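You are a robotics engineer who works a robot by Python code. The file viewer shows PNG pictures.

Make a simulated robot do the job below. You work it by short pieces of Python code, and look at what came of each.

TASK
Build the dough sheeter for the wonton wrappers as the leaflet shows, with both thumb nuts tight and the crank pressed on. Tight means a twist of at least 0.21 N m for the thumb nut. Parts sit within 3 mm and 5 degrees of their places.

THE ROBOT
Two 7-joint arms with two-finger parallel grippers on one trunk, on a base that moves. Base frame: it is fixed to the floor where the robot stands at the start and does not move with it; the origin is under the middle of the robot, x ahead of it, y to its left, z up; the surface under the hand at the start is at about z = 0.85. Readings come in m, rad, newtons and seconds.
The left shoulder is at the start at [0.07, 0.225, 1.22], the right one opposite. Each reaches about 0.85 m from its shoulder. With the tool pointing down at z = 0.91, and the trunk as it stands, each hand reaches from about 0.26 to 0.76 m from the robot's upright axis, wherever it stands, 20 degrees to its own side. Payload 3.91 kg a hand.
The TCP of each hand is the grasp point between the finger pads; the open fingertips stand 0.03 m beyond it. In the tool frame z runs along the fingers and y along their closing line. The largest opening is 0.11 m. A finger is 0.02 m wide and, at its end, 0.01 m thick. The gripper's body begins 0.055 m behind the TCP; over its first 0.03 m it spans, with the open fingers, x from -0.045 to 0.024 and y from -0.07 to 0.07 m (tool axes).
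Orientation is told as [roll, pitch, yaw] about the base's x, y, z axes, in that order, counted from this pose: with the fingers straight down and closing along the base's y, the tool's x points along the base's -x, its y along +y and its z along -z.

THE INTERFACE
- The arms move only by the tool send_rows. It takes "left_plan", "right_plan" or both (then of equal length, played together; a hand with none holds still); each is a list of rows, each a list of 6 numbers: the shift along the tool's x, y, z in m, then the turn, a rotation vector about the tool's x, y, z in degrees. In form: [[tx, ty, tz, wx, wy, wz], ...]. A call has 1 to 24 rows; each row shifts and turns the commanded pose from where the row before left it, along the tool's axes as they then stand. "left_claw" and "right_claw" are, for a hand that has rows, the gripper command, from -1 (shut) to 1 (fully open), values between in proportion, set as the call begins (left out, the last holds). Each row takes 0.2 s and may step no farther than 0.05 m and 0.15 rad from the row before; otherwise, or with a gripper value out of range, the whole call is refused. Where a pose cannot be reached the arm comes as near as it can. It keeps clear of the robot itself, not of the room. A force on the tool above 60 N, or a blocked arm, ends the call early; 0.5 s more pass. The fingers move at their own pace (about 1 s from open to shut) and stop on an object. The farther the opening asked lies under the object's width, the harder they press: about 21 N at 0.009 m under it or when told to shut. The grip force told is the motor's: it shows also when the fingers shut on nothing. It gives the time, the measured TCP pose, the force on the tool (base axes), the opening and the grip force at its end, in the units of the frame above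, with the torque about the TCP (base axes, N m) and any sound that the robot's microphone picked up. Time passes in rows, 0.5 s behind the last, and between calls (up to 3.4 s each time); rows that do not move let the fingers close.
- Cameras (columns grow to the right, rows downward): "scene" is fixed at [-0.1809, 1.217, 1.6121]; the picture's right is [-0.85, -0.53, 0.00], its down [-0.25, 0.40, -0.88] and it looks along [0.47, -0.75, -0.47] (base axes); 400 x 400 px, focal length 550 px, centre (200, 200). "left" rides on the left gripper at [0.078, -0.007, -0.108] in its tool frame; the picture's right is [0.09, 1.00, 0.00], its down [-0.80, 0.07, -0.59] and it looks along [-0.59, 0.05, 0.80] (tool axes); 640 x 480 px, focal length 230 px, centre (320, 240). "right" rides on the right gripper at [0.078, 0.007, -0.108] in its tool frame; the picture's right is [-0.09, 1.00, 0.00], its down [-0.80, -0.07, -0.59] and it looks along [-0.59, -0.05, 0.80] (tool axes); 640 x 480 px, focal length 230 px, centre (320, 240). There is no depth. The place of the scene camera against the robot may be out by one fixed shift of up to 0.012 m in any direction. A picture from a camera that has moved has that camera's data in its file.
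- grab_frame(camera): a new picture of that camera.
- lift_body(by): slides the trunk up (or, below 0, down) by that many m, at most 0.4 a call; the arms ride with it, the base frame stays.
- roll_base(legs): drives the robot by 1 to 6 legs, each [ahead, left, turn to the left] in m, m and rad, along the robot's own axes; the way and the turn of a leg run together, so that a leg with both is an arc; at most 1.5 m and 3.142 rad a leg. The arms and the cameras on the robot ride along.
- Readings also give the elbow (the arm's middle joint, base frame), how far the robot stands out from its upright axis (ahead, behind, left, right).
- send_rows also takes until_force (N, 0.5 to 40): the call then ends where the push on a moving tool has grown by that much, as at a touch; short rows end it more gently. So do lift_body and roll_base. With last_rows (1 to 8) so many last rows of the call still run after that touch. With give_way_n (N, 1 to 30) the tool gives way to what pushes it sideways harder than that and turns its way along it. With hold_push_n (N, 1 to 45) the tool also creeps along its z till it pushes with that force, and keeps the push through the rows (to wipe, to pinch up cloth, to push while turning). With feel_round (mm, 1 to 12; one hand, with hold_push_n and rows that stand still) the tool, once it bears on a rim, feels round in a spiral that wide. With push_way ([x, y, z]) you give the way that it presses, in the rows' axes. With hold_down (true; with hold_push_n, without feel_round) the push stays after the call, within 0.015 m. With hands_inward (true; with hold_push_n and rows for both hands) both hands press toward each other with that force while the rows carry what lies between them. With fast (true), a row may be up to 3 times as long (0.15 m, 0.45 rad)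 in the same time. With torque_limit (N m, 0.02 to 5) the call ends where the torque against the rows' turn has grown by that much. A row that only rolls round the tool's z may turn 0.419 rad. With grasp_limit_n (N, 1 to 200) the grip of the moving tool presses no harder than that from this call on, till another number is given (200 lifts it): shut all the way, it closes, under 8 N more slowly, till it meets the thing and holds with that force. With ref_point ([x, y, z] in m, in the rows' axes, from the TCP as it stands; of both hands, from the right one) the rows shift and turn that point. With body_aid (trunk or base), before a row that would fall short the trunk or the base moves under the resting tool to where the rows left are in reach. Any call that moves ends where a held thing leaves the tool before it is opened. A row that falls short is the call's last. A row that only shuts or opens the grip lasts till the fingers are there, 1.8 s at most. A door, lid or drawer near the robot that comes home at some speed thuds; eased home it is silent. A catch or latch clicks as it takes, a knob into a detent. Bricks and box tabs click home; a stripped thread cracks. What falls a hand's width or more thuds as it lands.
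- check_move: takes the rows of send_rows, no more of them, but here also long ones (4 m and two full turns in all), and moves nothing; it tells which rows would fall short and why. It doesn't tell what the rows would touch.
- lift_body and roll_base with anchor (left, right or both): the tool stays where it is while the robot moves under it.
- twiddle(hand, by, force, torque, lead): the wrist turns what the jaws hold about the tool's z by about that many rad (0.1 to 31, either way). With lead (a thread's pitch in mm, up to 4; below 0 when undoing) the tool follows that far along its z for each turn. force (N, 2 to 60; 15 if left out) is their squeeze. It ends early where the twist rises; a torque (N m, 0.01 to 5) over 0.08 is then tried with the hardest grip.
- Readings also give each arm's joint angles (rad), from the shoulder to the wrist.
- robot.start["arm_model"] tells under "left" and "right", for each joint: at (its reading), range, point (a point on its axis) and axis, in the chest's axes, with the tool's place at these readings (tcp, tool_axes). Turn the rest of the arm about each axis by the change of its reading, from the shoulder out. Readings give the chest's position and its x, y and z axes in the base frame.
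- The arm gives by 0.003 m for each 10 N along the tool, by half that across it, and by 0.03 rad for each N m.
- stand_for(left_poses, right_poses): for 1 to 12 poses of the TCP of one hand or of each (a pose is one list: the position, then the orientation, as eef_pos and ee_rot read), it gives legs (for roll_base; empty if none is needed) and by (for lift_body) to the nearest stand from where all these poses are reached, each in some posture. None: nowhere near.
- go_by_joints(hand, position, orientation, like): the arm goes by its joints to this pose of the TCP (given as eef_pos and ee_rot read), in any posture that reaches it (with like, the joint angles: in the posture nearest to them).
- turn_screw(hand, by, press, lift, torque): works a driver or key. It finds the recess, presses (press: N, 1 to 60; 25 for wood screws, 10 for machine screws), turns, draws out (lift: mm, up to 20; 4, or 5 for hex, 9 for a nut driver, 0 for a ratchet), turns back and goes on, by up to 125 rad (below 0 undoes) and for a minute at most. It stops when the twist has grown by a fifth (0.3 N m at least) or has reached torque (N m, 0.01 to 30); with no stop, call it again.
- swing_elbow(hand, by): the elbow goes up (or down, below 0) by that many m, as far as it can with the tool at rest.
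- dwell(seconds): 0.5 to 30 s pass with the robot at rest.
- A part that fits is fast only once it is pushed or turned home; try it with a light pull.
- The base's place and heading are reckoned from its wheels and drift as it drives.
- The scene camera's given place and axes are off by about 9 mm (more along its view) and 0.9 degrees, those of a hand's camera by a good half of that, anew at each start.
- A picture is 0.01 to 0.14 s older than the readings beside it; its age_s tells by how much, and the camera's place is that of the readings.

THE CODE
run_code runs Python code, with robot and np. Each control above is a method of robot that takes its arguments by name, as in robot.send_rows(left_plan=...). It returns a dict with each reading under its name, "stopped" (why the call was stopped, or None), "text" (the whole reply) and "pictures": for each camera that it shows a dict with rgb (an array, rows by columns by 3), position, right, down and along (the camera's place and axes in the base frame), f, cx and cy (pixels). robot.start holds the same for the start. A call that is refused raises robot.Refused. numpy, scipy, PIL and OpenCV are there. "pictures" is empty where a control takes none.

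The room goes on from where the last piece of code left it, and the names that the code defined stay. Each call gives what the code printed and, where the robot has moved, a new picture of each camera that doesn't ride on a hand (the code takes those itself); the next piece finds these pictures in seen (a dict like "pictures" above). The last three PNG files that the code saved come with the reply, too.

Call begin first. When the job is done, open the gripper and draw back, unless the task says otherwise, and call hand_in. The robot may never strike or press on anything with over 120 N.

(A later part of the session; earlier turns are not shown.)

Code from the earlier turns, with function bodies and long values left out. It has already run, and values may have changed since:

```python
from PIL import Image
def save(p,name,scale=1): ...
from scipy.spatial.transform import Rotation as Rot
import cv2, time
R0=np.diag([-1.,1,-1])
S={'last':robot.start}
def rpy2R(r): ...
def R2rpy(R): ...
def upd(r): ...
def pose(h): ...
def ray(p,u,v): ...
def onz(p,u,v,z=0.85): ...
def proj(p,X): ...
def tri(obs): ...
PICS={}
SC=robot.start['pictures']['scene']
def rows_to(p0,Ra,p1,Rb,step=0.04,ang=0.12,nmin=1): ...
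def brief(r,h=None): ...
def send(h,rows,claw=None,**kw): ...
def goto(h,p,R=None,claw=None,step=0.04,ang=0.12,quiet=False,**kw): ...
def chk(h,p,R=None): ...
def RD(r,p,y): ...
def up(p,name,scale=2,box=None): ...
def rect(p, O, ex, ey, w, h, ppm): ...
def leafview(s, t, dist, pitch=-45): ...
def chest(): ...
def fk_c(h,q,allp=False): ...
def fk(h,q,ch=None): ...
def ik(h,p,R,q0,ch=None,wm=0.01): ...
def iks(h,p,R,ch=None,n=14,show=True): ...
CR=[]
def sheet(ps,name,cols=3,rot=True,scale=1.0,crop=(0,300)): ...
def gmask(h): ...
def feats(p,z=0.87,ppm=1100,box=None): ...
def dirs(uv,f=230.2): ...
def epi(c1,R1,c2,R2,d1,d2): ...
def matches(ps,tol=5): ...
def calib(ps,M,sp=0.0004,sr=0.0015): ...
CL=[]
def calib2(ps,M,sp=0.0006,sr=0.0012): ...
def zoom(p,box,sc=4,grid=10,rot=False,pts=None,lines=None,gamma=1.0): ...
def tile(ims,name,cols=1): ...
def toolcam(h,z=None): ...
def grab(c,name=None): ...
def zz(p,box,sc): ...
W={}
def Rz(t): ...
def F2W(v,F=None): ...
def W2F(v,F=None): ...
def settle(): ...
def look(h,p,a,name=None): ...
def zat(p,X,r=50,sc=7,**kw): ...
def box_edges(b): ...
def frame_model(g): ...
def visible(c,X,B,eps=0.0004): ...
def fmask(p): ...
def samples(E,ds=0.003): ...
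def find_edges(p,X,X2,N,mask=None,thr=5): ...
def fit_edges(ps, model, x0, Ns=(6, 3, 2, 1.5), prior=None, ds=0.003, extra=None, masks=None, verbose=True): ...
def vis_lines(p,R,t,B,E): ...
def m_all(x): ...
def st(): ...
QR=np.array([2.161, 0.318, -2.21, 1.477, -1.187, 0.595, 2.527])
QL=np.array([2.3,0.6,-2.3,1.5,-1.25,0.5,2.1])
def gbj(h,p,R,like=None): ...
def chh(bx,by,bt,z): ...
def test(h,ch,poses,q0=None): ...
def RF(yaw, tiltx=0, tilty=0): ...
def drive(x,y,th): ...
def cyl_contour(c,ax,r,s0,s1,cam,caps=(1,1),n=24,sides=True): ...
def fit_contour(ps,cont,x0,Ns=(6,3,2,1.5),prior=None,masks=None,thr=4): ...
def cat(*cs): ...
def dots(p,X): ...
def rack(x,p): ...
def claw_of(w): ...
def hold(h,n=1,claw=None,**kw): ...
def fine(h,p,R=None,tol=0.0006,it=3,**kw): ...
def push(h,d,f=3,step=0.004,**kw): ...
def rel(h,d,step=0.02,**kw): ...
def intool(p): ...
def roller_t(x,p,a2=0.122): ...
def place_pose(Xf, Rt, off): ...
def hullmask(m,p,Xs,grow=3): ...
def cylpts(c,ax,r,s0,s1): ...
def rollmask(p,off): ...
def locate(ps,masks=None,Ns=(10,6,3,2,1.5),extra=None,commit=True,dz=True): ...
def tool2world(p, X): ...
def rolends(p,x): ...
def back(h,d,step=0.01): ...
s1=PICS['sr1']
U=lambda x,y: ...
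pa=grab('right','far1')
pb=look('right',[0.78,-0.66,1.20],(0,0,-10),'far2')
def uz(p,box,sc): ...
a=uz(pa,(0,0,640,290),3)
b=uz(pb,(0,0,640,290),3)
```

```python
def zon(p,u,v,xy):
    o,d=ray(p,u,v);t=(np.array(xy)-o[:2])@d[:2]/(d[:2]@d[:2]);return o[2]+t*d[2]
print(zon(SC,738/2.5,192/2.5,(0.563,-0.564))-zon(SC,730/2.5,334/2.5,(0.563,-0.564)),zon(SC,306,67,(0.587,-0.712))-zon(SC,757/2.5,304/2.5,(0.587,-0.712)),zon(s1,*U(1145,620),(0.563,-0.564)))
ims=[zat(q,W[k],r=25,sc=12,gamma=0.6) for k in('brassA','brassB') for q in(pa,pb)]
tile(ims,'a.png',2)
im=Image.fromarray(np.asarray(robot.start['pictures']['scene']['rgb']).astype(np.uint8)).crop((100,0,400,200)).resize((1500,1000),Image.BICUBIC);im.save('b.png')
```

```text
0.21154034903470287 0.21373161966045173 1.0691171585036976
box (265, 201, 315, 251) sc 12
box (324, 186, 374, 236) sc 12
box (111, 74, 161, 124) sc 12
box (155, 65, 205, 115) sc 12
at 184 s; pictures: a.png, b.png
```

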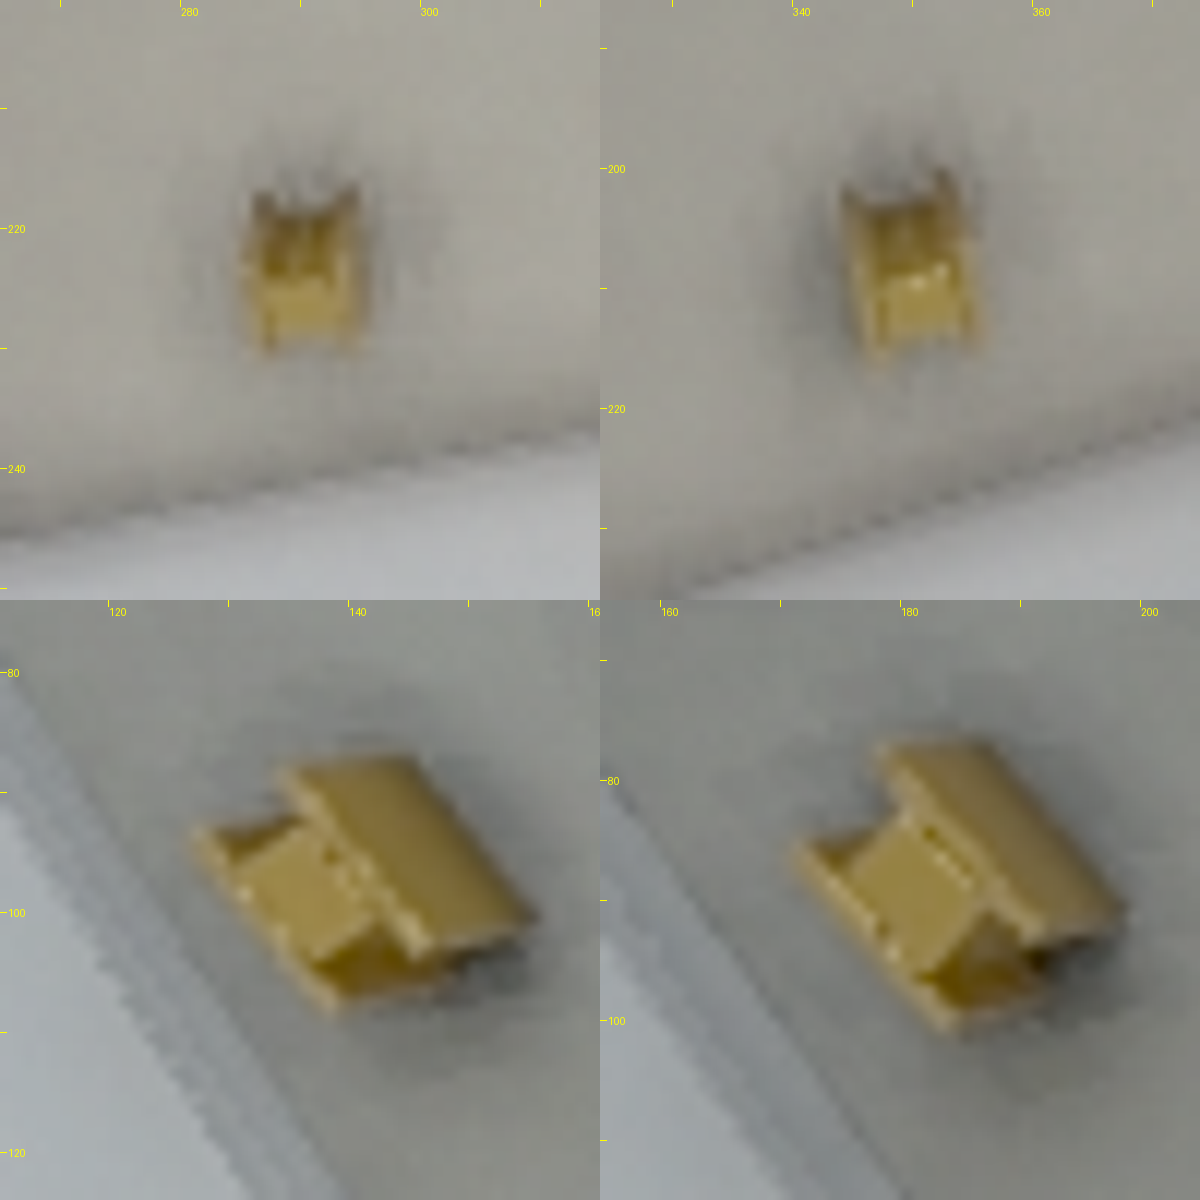

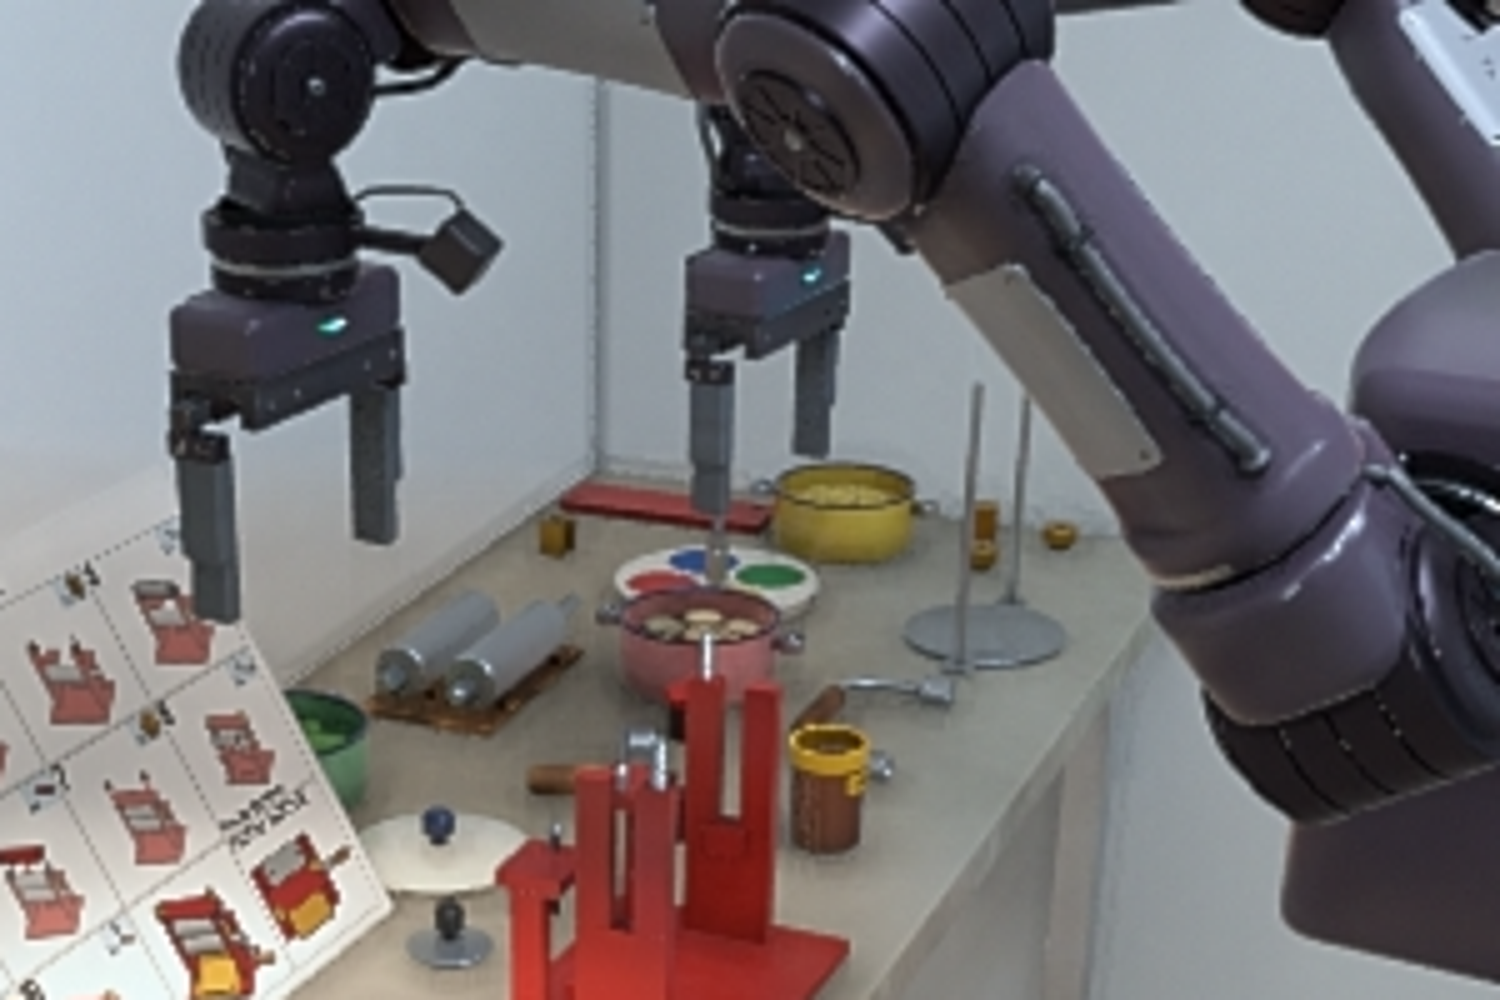

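```python
from PIL import ImageDraw
def ortho(ps,box,ppm=1500,z=0.855,name='a.png',grid=0.1):
    x0,x1,y0,y1=box;Wd,H=int((y1-y0)*ppm),int((x1-x0)*ppm)
    ys,xs=np.meshgrid(y1-np.arange(Wd)/ppm,x1-np.arange(H)/ppm);X=np.stack([xs,ys,np.full_like(xs,z)],-1).reshape(-1,3)
    out=np.zeros((H,Wd,3),np.uint8);best=np.full((H,Wd),9.)
    for p in ps:
        uv=proj(p,X).reshape(H,Wd,2).astype(np.float32);dep=((X-p['position'])@p['along']).reshape(H,Wd);uv[dep<0.02]=-100
        im=cv2.remap(np.asarray(p['rgb']).astype(np.uint8),uv[...,0]-.5,uv[...,1]-.5,cv2.INTER_CUBIC);m=cv2.remap(fmask(p),uv[...,0]-.5,uv[...,1]-.5,cv2.INTER_NEAREST)>0
        sc=(np.linalg.norm(X[:,:2]-p['position'][:2],axis=1)/(p['position'][2]-z)).reshape(H,Wd);k=m&(sc<best);out[k]=im[k];best[k]=sc[k]
    im=Image.fromarray(out);d=ImageDraw.Draw(im)
    for x in np.arange(np.ceil(x0/grid)*grid,x1,grid):
        for y in np.arange(np.ceil(y0/grid)*grid,y1,grid):
            u,v=(y1-y)*ppm,(x1-x)*ppm;d.line([(u-3,v),(u+3,v)],fill=(0,255,255));d.line([(u,v-3),(u,v+3)],fill=(0,255,255));d.text((u+3,v+2),'%.2f,%.2f'%(x,y),fill=(0,255,255))
    im.save(name)
ortho([s1,pa,pb,CR[0],CR[3],CR[6],CL[3],PICS['rol2']],(0.35,1.1,-0.98,0.25),1500)
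tc=toolcam('right')
zoom(pa,(80,250,600,480),3,grid=20,gamma=0.6,pts=proj(tc,[[0.024,y,z] for y in(-0.07,-0.06,-0.05,0.05,0.06,0.07) for z in(-0.055,-0.07,-0.085)])).save('b.png')
```

```text
at 184 s; pictures: a.png, b.png
```

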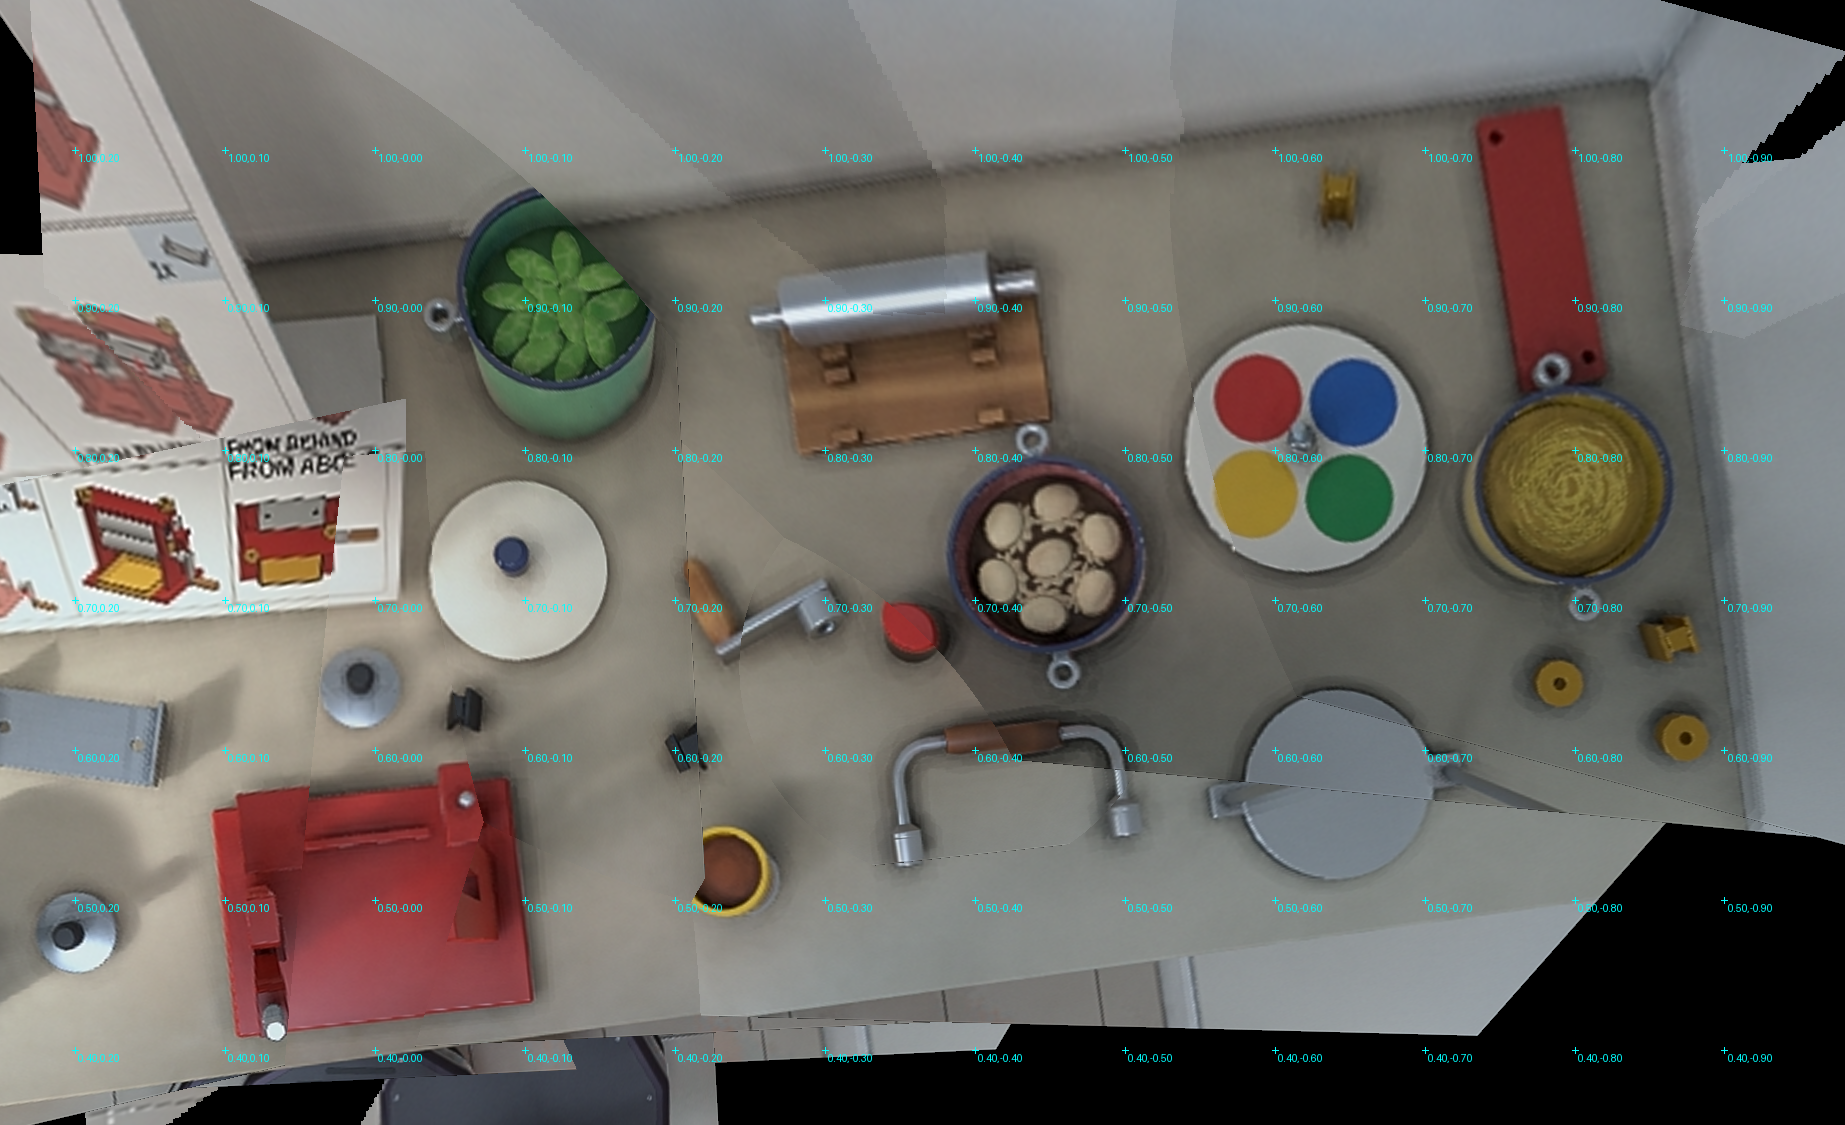

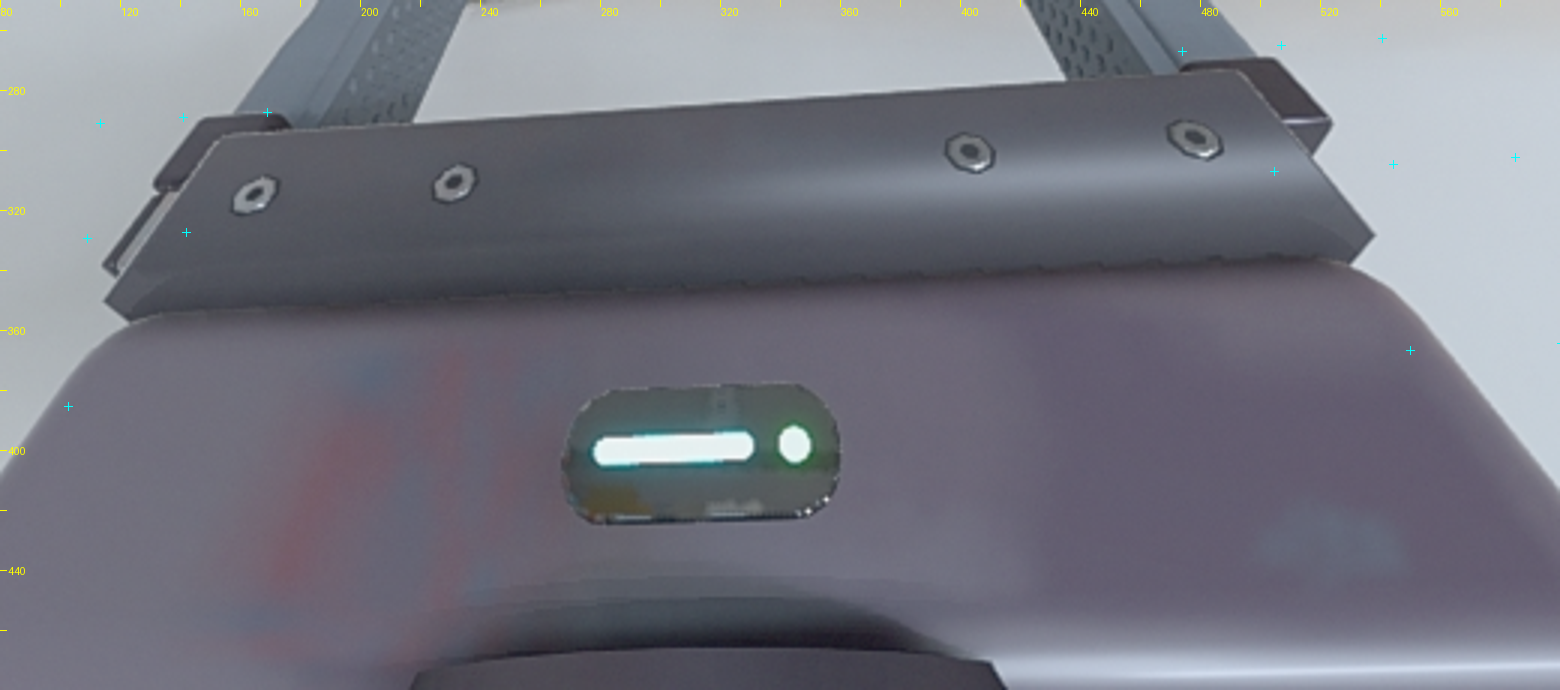

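```python
WN=np.array([-0.12,0.993,0]);WP=np.array([0.55,-0.927,0]) # side wall, normal into the room
BN=np.array([-0.992,-0.129,0]);BP=np.array([1.051,-0.851,0])
RODS=[(0.563,-0.564),(0.587,-0.712)]
def spheres(h,q,ch=None):
    p,R,P=fk(h,q,ch);out=[]
    for a_,b_,r_ in[(P[1],P[3],0.062),(P[3],P[4],0.052),(P[4],P[5],0.047),(P[5],P[6],0.045)]:
        out+=[(a_+(b_-a_)*t,r_) for t in np.linspace(0,1,9)]
    for x in(-0.035,0.014):
        for y in(-0.052,0,0.052):
            for z in(-0.065,-0.105): out.append((p+R@[x,y,z],0.012))
    out.append((p+R@[0.088,0,-0.12],0.028))
    return out
def clear(h,q,ch=None):
    sp=spheres(h,q,ch);C=np.array([s[0] for s in sp]);r=np.array([s[1] for s in sp])
    w=(C-WP)@WN-r;b=(C-BP)@BN-r
    rd=np.min([np.sqrt((C[:,0]-x)**2+(C[:,1]-y)**2+np.maximum(C[:,2]-1.07,0)**2)-r-0.005 for x,y in RODS],0)
    return 'side %.3f(%d) back %.3f(%d) rod %.3f(%d)'%(w.min(),w.argmin(),b.min(),b.argmin(),rd.min(),rd.argmin())
def test(h,ch,poses,q0=None):
    q=q0 if q0 is not None else (QR if h=='right' else QL)
    for p_,R_ in poses:
        qq,e_,m=ik(h,np.array(p_),R_,q,ch);print('   ',np.round(p_,3),'err %.3f m %.2f'%(e_,m),np.round(qq,2),'el',np.round(fk(h,qq,ch)[2][3],2),clear(h,qq,ch))
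print(clear('right',S['last']['right_joint angles']))
PB=[((0.676,-0.850,0.90),RD(-10,0,12)),((0.676,-0.80,1.12),RD(-10,0,12))]
PA=[((0.958,-0.644,0.89),RD(0,-12,0)),((0.92,-0.644,1.10),RD(0,-12,0)),((0.928,-0.774,0.885),RD(0,-8,10))]
for b in [(0.15,-0.42,0,1.36),(0.15,-0.42,0,1.44),(0.15,-0.46,-10,1.42),(0.25,-0.40,0,1.42),(0.2,-0.45,-25,1.42)]:
    print(b);test('right',chh(*b),PB)
for b in [(0.31,-0.42,0,1.34),(0.33,-0.42,6,1.36)]:
    print(b);test('right',chh(*b),PA)
```

```text
side 0.165(37) back 0.188(40) rod 0.241(42)
(0.15, -0.42, 0, 1.36)
    [ 0.676 -0.85   0.9  ] err 0.000 m 0.37 [ 1.26  0.86 -1.78  1.09 -1.1  -0.16  1.62] el [ 0.42 -0.86  1.29] side 0.008(42) back 0.322(36) rod 0.078(47)
    [ 0.676 -0.8    1.12 ] err 0.000 m 0.13 [ 2.08  0.85 -2.29  1.53 -1.34  0.18  1.95] el [ 0.41 -0.86  1.45] side 0.021(8) back 0.315(36) rod 0.109(46)
(0.15, -0.42, 0, 1.44)
    [ 0.676 -0.85   0.9  ] err 0.000 m 0.48 [ 1.02  0.7  -1.61  0.79 -0.98 -0.2   1.45] el [ 0.43 -0.82  1.32] side 0.008(42) back 0.322(36) rod 0.078(47)
    [ 0.676 -0.8    1.12 ] err 0.000 m 0.19 [ 1.79  0.88 -2.12  1.46 -1.28  0.02  1.92] el [ 0.42 -0.87  1.47] side 0.014(8) back 0.315(36) rod 0.109(46)
(0.15, -0.46, -10, 1.42)
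    [ 0.676 -0.85   0.9  ] err 0.000 m 0.43 [ 1.17  0.38 -1.81  0.67 -1.04 -0.12  1.54] el [ 0.42 -0.83  1.3 ] side 0.008(42) back 0.322(36) rod 0.078(47)
    [ 0.676 -0.8    1.12 ] err 0.000 m 0.23 [ 1.83  0.49 -2.17  1.34 -1.24  0.17  2.01] el [ 0.42 -0.86  1.48] side 0.016(8) back 0.315(36) rod 0.109(46)
(0.25, -0.4, 0, 1.42)
    [ 0.676 -0.85   0.9  ] err 0.000 m 0.54 [ 1.02  1.09 -1.7   1.36 -0.92 -0.29  1.61] el [ 0.45 -0.88  1.34] side -0.005(8) back 0.321(17) rod 0.078(47)
    [ 0.676 -0.8    1.12 ] err 0.000 m 0.07 [ 1.92  1.23 -2.13  1.87 -1.39 -0.12  1.98] el [ 0.43 -0.9   1.45] side -0.024(8) back 0.313(17) rod 0.109(46)
(0.2, -0.45, -25, 1.42)
    [ 0.676 -0.85   0.9  ] err 0.000 m 0.41 [ 1.14  0.08 -1.75  0.48 -1.06 -0.19  1.36] el [ 0.41 -0.8   1.29] side 0.008(42) back 0.322(36) rod 0.078(47)
    [ 0.676 -0.8    1.12 ] err 0.000 m 0.26 [ 1.81  0.21 -2.15  1.27 -1.21  0.22  1.98] el [ 0.41 -0.85  1.48] side 0.035(8) back 0.315(36) rod 0.109(46)
(0.31, -0.42, 0, 1.34)
    [ 0.958 -0.644  0.89 ] err 0.000 m 0.43 [ 1.22  0.37 -1.58  0.72 -1.04 -0.17  1.88] el [ 0.65 -0.74  1.24] side 0.116(8) back 0.026(40) rod 0.119(8)
    [ 0.92  -0.644  1.1  ] err 0.000 m 0.26 [ 1.86  0.6  -2.    1.37 -1.21  0.15  2.35] el [ 0.63 -0.8   1.41] side 0.055(8) back 0.064(40) rod 0.233(48)
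    [ 0.928 -0.774  0.885] err 0.000 m 0.46 [ 1.28  0.58 -1.79  0.73 -1.    0.1   1.61] el [ 0.63 -0.79  1.26] side 0.041(43) back 0.072(36) rod 0.145(7)
(0.33, -0.42, 6, 1.36)
    [ 0.958 -0.644  0.89 ] err 0.000 m 0.48 [ 1.16  0.63 -1.59  1.01 -0.98 -0.23  2.  ] el [ 0.67 -0.77  1.26] side 0.077(8) back 0.026(40) rod 0.147(7)
    [ 0.92  -0.644  1.1  ] err 0.000 m 0.24 [ 1.85  0.84 -1.98  1.58 -1.23  0.03  2.41] el [ 0.65 -0.83  1.41] side 0.026(8) back 0.064(40) rod 0.233(48)
    [ 0.928 -0.774  0.885] err 0.000 m 0.53 [ 1.21  0.84 -1.74  0.99 -0.94  0.02  1.68] el [ 0.64 -0.83  1.28] side 0.027(8) back 0.072(36) rod 0.174(6)
at 184 s; pictures: none, as the robot has not moved
```

```python
PB=[((0.676,-0.850,0.90),RD(-12,0,12)),((0.676,-0.81,1.12),RD(-12,0,12))]
for b in [(0.243,-0.279,0,1.345),(0.243,-0.279,0,1.42),(0.243,-0.33,-15,1.40),(0.2,-0.33,0,1.40)]:
    print(b);test('right',chh(*b),PB)
for b in [(0.31,-0.34,0,1.34),(0.32,-0.37,0,1.36)]:
    print(b);test('right',chh(*b),PA)
```

```text
(0.243, -0.279, 0, 1.345)
    [ 0.676 -0.85   0.9  ] err 0.000 m 0.44 [ 1.12  1.25 -1.62  1.23 -1.03 -0.18  1.34] el [ 0.41 -0.78  1.3 ] side 0.011(42) back 0.322(36) rod 0.075(47)
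    [ 0.676 -0.81   1.12 ] err 0.000 m 0.00 [ 2.45  1.3  -2.54  1.61 -1.47 -0.01  1.57] el [ 0.38 -0.79  1.4 ] side 0.051(42) back 0.317(36) rod 0.109(46)
(0.243, -0.279, 0, 1.42)
    [ 0.676 -0.85   0.9  ] err 0.000 m 0.64 [ 1.05  1.09 -1.79  1.03 -0.83 -0.08  1.37] el [ 0.45 -0.76  1.34] side 0.011(42) back 0.322(36) rod 0.075(47)
    [ 0.676 -0.81   1.12 ] err 0.000 m 0.06 [ 1.71  1.39 -1.88  1.56 -1.4  -0.18  1.53] el [ 0.39 -0.8   1.43] side 0.051(42) back 0.317(36) rod 0.109(46)
(0.243, -0.33, -15, 1.4)
    [ 0.676 -0.85   0.9  ] err 0.000 m 0.48 [ 1.19  0.71 -1.8   0.97 -0.99 -0.18  1.4 ] el [ 0.42 -0.8   1.31] side 0.011(42) back 0.322(36) rod 0.075(47)
    [ 0.676 -0.81   1.12 ] err 0.000 m 0.19 [ 1.91  0.82 -2.17  1.51 -1.28  0.05  1.76] el [ 0.4  -0.82  1.46] side 0.051(42) back 0.317(36) rod 0.109(46)
(0.2, -0.33, 0, 1.4)
    [ 0.676 -0.85   0.9  ] err 0.000 m 0.51 [ 1.08  1.01 -1.68  1.04 -0.96 -0.17  1.42] el [ 0.43 -0.8   1.32] side 0.011(42) back 0.322(36) rod 0.075(47)
    [ 0.676 -0.81   1.12 ] err 0.000 m 0.08 [ 1.93  1.18 -2.13  1.54 -1.39 -0.07  1.7 ] el [ 0.39 -0.83  1.44] side 0.051(42) back 0.317(36) rod 0.109(46)
(0.31, -0.34, 0, 1.34)
    [ 0.958 -0.644  0.89 ] err 0.000 m 0.48 [ 1.26  0.48 -1.7   0.7  -0.99 -0.02  1.81] el [ 0.64 -0.69  1.26] side 0.166(8) back 0.026(40) rod 0.128(8)
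    [ 0.92  -0.644  1.1  ] err 0.000 m 0.25 [ 1.86  0.75 -2.01  1.33 -1.22  0.15  2.17] el [ 0.6  -0.76  1.4 ] side 0.101(8) back 0.064(40) rod 0.233(48)
    [ 0.928 -0.774  0.885] err 0.000 m 0.41 [ 1.28  0.54 -1.92  0.45 -0.96  0.34  1.47] el [ 0.63 -0.7   1.26] side 0.041(43) back 0.072(36) rod 0.127(8)
(0.32, -0.37, 0, 1.36)
    [ 0.958 -0.644  0.89 ] err 0.000 m 0.52 [ 1.23  0.46 -1.72  0.75 -0.95 -0.06  1.88] el [ 0.65 -0.71  1.27] side 0.141(8) back 0.026(40) rod 0.139(8)
    [ 0.92  -0.644  1.1  ] err 0.000 m 0.26 [ 1.81  0.73 -1.97  1.4  -1.2   0.09  2.25] el [ 0.62 -0.78  1.41] side 0.073(8) back 0.064(40) rod 0.233(48)
    [ 0.928 -0.774  0.885] err 0.000 m 0.46 [ 1.19  0.58 -1.67  0.56 -1.    0.11  1.42] el [ 0.63 -0.74  1.26] side 0.041(43) back 0.072(36) rod 0.134(8)
at 184 s; pictures: none, as the robot has not moved
```

```python
def cl(h='right'): print('   el',S['last'][h+'_elbow'],'q',S['last'][h+'_joint angles'],clear(h,S['last'][h+'_joint angles']))
upd(robot.lift_body(by=0.075))
goto('right',[0.70,-0.72,1.17],RD(-6,0,10));cl()
goto('right',[0.70,-0.80,1.13],RD(-12,0,12));cl()
goto('right',[0.70,-0.82,1.03],RD(-12,0,12),claw=claw_of(0.05));cl()
upd(robot.dwell(seconds=0.5));pa=grab('right')
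zat(pa,W['brassB'],r=45,sc=10,gamma=0.7).save('a.png')
```

```text
right pos [ 0.6989 -0.7203  1.1688] rpy [-6.  -0.2 10. ] F [0.0, 0.1, 0.1] T [0.0, -0.05, 0.03] w 0.1101 gf 0.1
   el [0.4218, -0.771, 1.4999] q [2.313, 1.138, -2.492, 1.705, -1.332, 0.148, 1.854] side 0.108(8) back 0.288(36) rod 0.170(46)
right pos [ 0.6994 -0.8011  1.1306] rpy [-12.    0.1  11.7] F [0.5, -0.8, -0.2] T [0.01, 0.05, 0.02] w 0.1101 gf 0.0
   el [0.4093, -0.7855, 1.4581] q [2.054, 1.257, -2.288, 1.527, -1.328, -0.056, 1.6] side 0.058(42) back 0.297(36) rod 0.126(46)
right pos [ 0.7009 -0.8194  1.0316] rpy [-12.1  -0.1  12.2] F [-0.2, 0.2, 0.3] T [-0.01, 0.03, 0.02] w 0.0505 gf 0.0
   el [0.4294, -0.7784, 1.4205] q [1.714, 1.213, -2.197, 1.381, -1.084, -0.073, 1.545] side 0.038(42) back 0.296(36) rod 0.080(46)
box (273, 78, 363, 168) sc 10
at 190 s; pictures: scene, a.png
```

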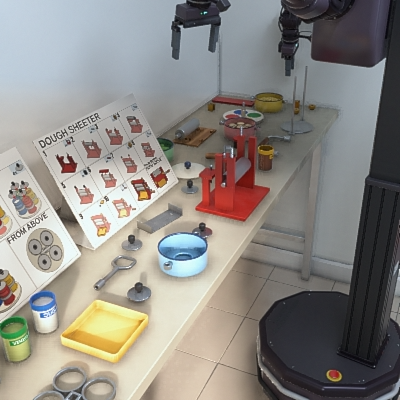

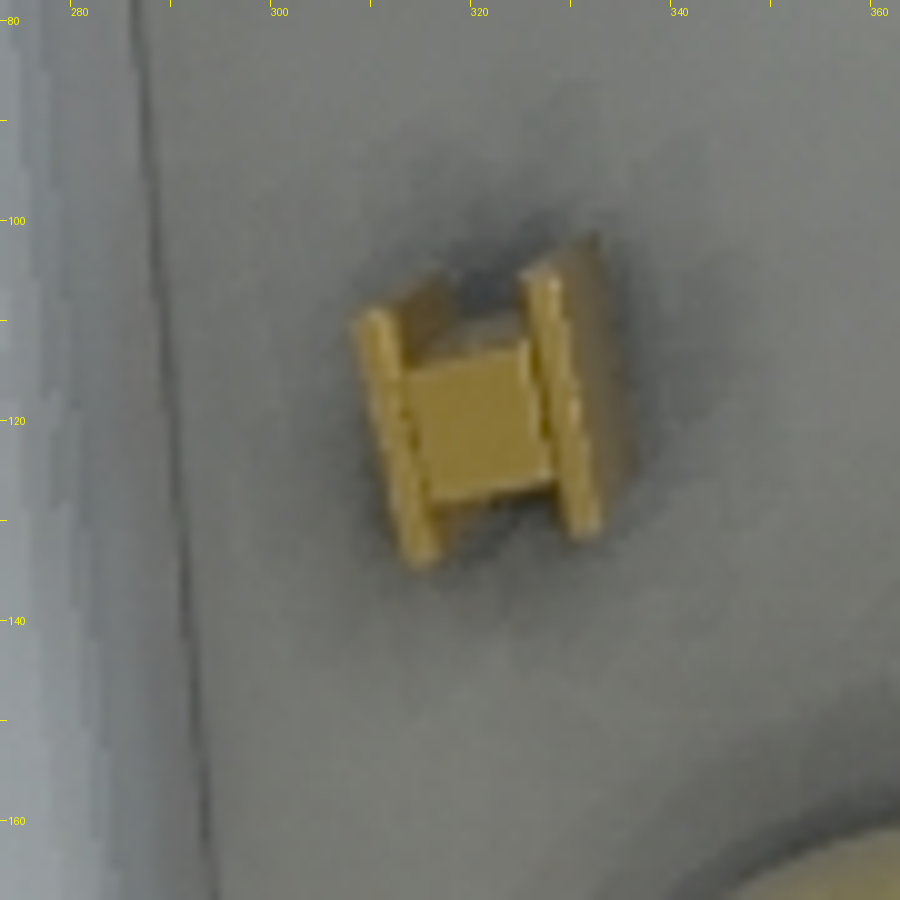

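```python
def hblock(hh,fl=0.0115,wo=0.0097,wi=0.0067,cl_=0.0064):
    B=[(-fl,fl,wi,wo,0,hh),(-fl,fl,-wo,-wi,0,hh),(-cl_,cl_,-wi,wi,0,hh)];E=[]
    for b in B[:2]:E+=box_edges(b)
    for s in(-1,1):E+=[((s*cl_,-wi,hh),(s*cl_,wi,hh))]
    return np.array(B),np.array(E)
ZT=0.851
def m_blk(x): return (Rz(x[2]),np.array([x[0],x[1],ZT]),*hblock(x[3],x[4],x[5],x[5]-0.003))
a=zz(pa,(273,78),10);q1=onz(*a(375,312),0.881);q2=onz(*a(590,538),0.881);q3=onz(*a(420,568),0.881);print(q1,q2,q3)
x0=np.r_[(q1+q2)[:2]/2,np.arctan2(*(q3-q1)[[1,0]]),0.03,0.0115,0.0097]
xb=fit_edges([pa,PICS['far1'],PICS['far2']],m_blk,x0,Ns=(2,1.5,1.5),prior=np.array([.003,.003,.1,.003,.001,.001]),ds=0.0015);print(xb,np.degrees(xb[2]))
tile([zat(q,W['brassB'],r=30,sc=10,gamma=0.7,lines=vis_lines(q,*m_blk(xb))) for q in (pa,PICS['far1'],PICS['far2'])],'a.png',3)
print('table edge',onz(*a(140,0),ZT),onz(*a(215,900),ZT),(onz(*a(140,0),ZT)-WP)@WN,(np.r_[xb[:2],0]-WP)@WN)
```

```text
[ 0.6658 -0.8664  0.881 ] [ 0.6829 -0.8417  0.881 ] [ 0.6889 -0.8593  0.881 ]
fit n 650 med px 0.32
[ 0.6748 -0.8558  0.3339  0.0291  0.0115  0.0096] 19.13130916560533
box (288, 93, 348, 153) sc 10
box (106, 69, 166, 129) sc 10
box (150, 60, 210, 120) sc 10
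table edge [ 0.6463 -0.9014  0.851 ] [ 0.7429 -0.8885  0.851 ] 0.013818279417771695 0.05569598059797195
at 190 s; pictures: a.png
```

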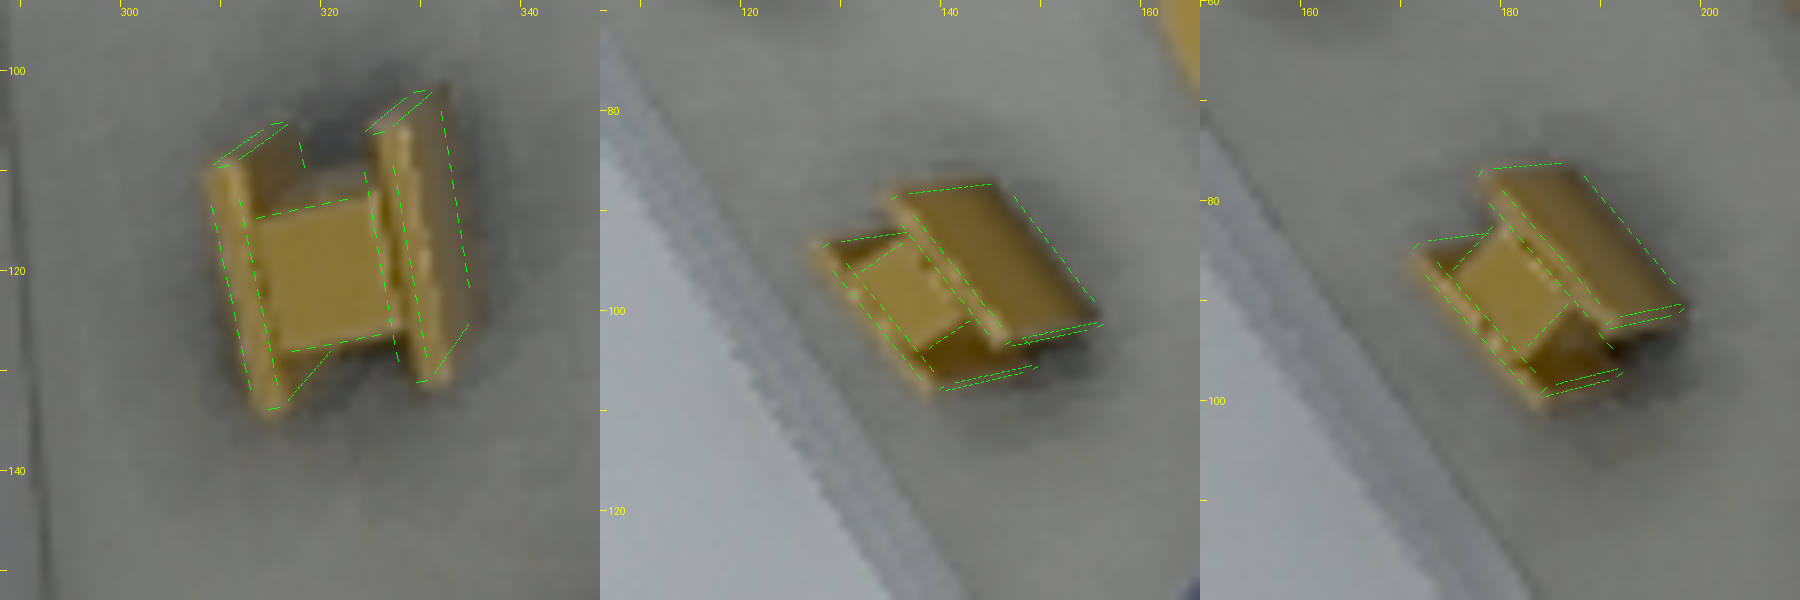

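```python
Rg=RD(-14,0,18.3);piv=np.array([0.6746,-0.8553,0.8755]);G=piv-Rg[:,2]*0.0245
hold('right',3,claw_of(0.04))
goto('right',G-Rg[:,2]*0.05,Rg,step=0.015);cl()
fine('right',G-Rg[:,2]*0.03,Rg,step=0.01);cl()
r=push('right',G-pose('right')[0],f=3,step=0.003);cl()
upd(robot.dwell(seconds=0.5));p=grab('right');zoom(p,(220,120,420,280),6,gamma=0.7).save('a.png')
```

```text
right pos [ 0.6688 -0.8378  0.9461] rpy [-14.   -0.2  18.3] F [-0.6, -0.2, -0.6] T [-0.02, 0.03, 0.04] w 0.0403 gf 0.0
   el [0.424, -0.7799, 1.3857] q [1.464, 1.229, -2.173, 1.335, -0.831, -0.127, 1.414] side 0.024(42) back 0.328(36) rod 0.056(47)
right pos [ 0.6695 -0.8426  0.9285] rpy [-13.9   0.   18.7] F [-0.3, -0.6, -0.4] T [-0.02, 0.0, 0.01] w 0.0403 gf 0.1
   el [0.4368, -0.7749, 1.3803] q [1.349, 1.176, -2.128, 1.248, -0.77, -0.101, 1.398] side 0.021(42) back 0.328(36) rod 0.059(47)
right pos [ 0.6749 -0.8497  0.8987] rpy [-13.9   0.   18.7] F [0.1, -0.6, -0.4] T [0.02, 0.03, -0.03] w 0.0403 gf 0.0
   el [0.45, -0.7623, 1.3597] q [1.255, 1.094, -2.122, 1.121, -0.7, -0.049, 1.401] side 0.014(42) back 0.323(36) rod 0.065(25)
at 199 s; pictures: scene, a.png
```

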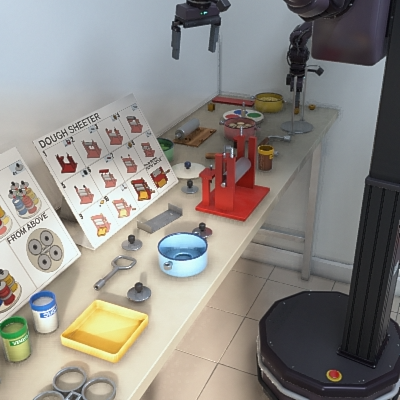

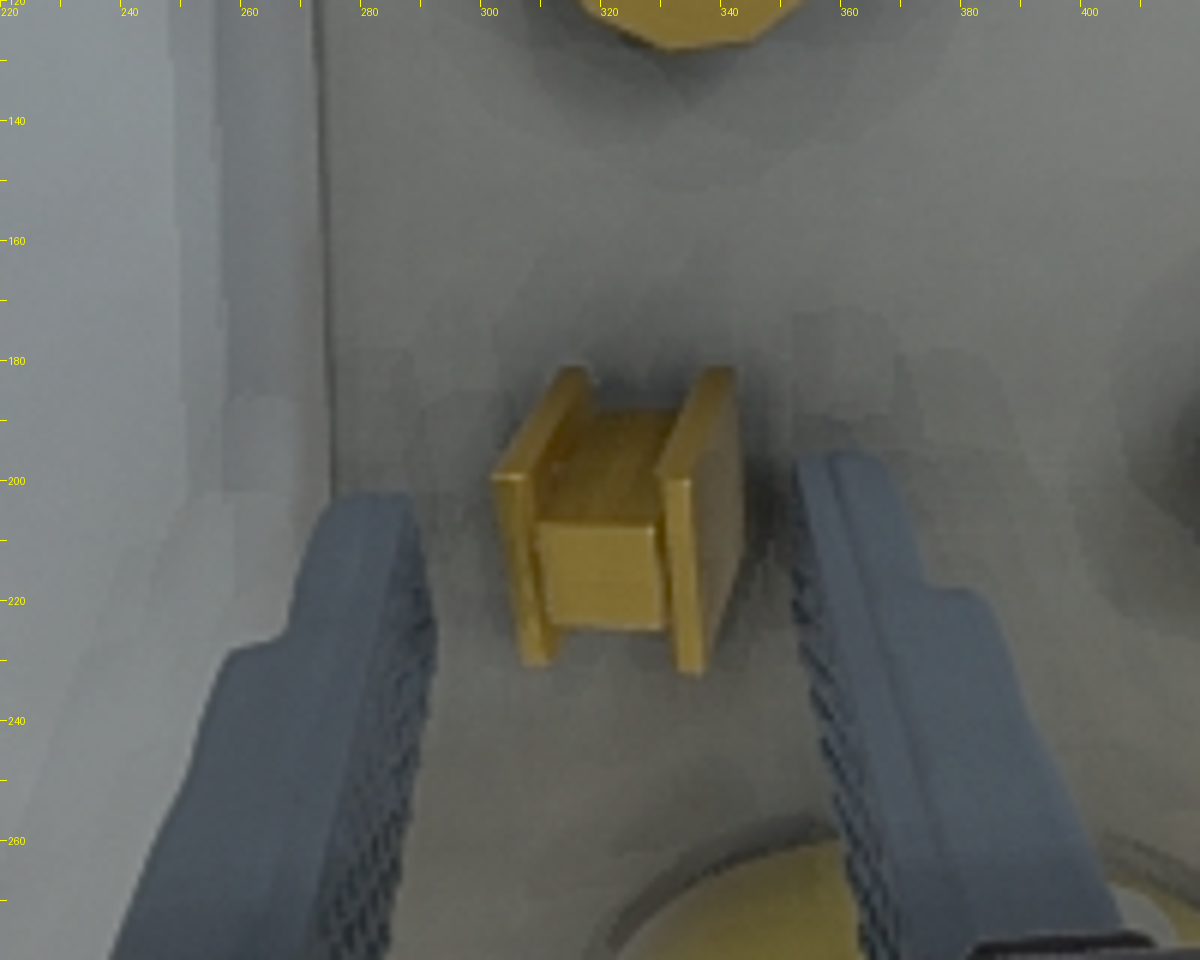

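```python
def m_blk(x): return (Rz(x[2]),np.array([x[0],x[1],x[6]]),*hblock(x[3],x[4],x[5],x[5]-0.003))
xb2=fit_edges([p],m_blk,np.r_[xb,ZT],Ns=(3,2,1.5),prior=np.array([.003,.003,.1,.003,.001,.001,.0005]),ds=0.001);print(xb2,np.degrees(xb2[2]))
def world2tool(p,X):
    tc=toolcam(p['hand']);At=np.stack([tc['right'],tc['down'],tc['along']],1);Aw=np.stack([p['right'],p['down'],p['along']],1)
    return (np.asarray(X)-p['position'])@Aw@At.T+tc['position']
print(world2tool(p,[[xb2[0],xb2[1],xb2[6]+xb2[3]],[xb2[0],xb2[1],xb2[6]]]))
zoom(p,(260,160,380,250),10,gamma=0.7,lines=vis_lines(p,*m_blk(xb2))).save('a.png')
```

```text
fit n 319 med px 0.16
[ 0.6745 -0.8554  0.3484  0.0282  0.0119  0.0103  0.8514] 19.960832377711082
[[ 0.0016 -0.0004  0.0202]
 [ 0.0016  0.0064  0.0475]]
at 199 s; pictures: a.png
```

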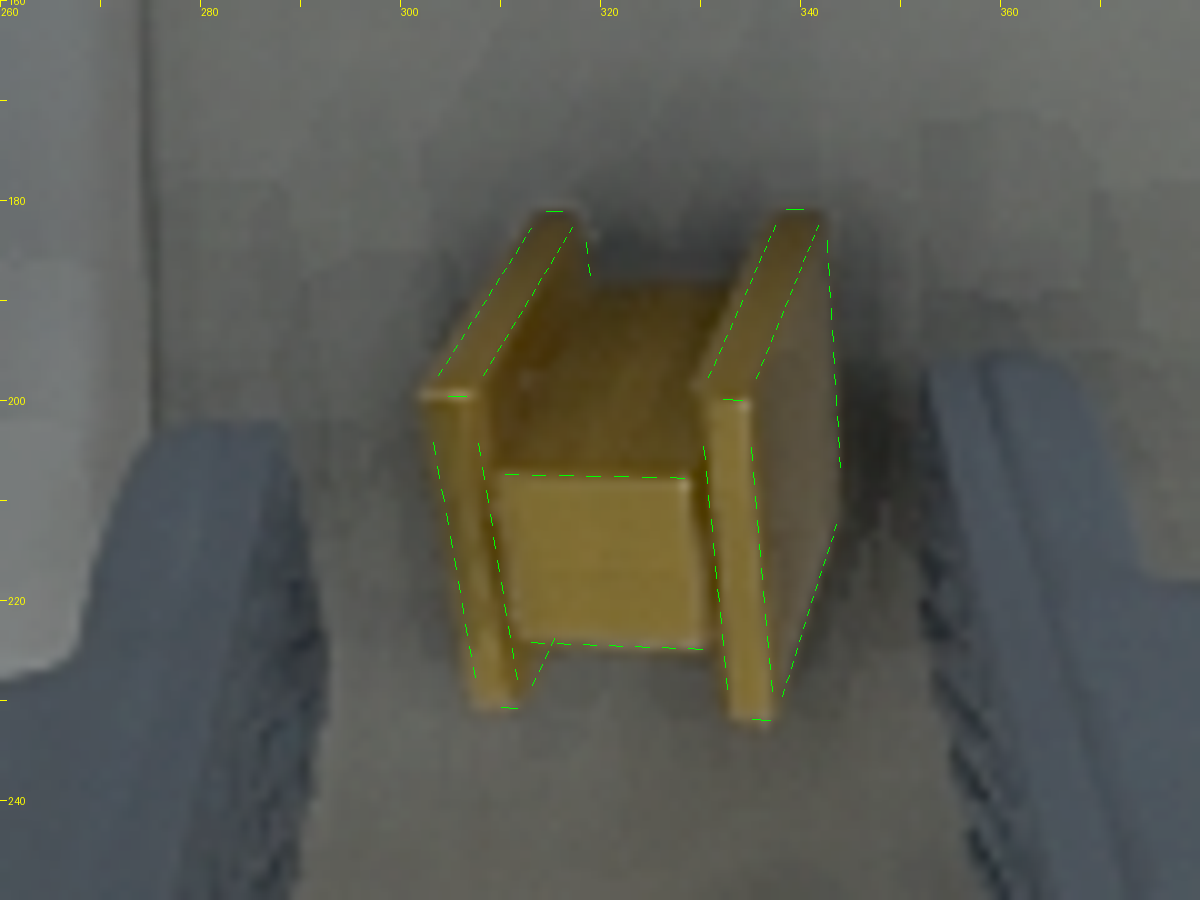

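```python
send('right',[[0.0015,0.0005,0.0015,0,0,-1.2]])
r=hold('right',6,-1);brief(r,'right')
back('right',0.02,step=0.005)
upd(robot.dwell(seconds=0.5));p=grab('right');pt=intool(p)
def m_inh(hh):
    def m(x): return (Rot.from_rotvec(x[3:6]).as_matrix()@R0,x[:3],*hblock(hh,0.0119,0.0102,0.0072))
    return m
nomask=np.full((480,640),255,np.uint8)
xi=fit_edges([pt],m_inh(0.0283),[0,0,0.047,0,0,0],Ns=(4,3,2,1.5),prior=np.array([.003,.001,.003,.05,.1,.03]),ds=0.001,masks=[nomask]);print(xi[:3],np.degrees(xi[3:]))
zoom(p,(260,160,380,250),10,gamma=0.7,lines=vis_lines(pt,*m_inh(0.0283)(xi))).save('a.png')
```

```text
right pos [ 0.6737 -0.8483  0.8977] rpy [-13.8   0.1  19.7] F [0.2, 0.7, 1.7] T [0.04, 0.02, 0.01] w 0.0226 gf 21.6
right pos [ 0.6705 -0.8442  0.9162] rpy [-13.8   0.1  19.7] F [0.0, -0.2, -1.1] T [0.04, -0.03, -0.02] w 0.0213 gf 21.0
fit n 309 med px 0.25
[-0.0011  0.001   0.0513] [-2.4397 -1.0512  3.64  ]
at 203 s; pictures: scene, a.png
```

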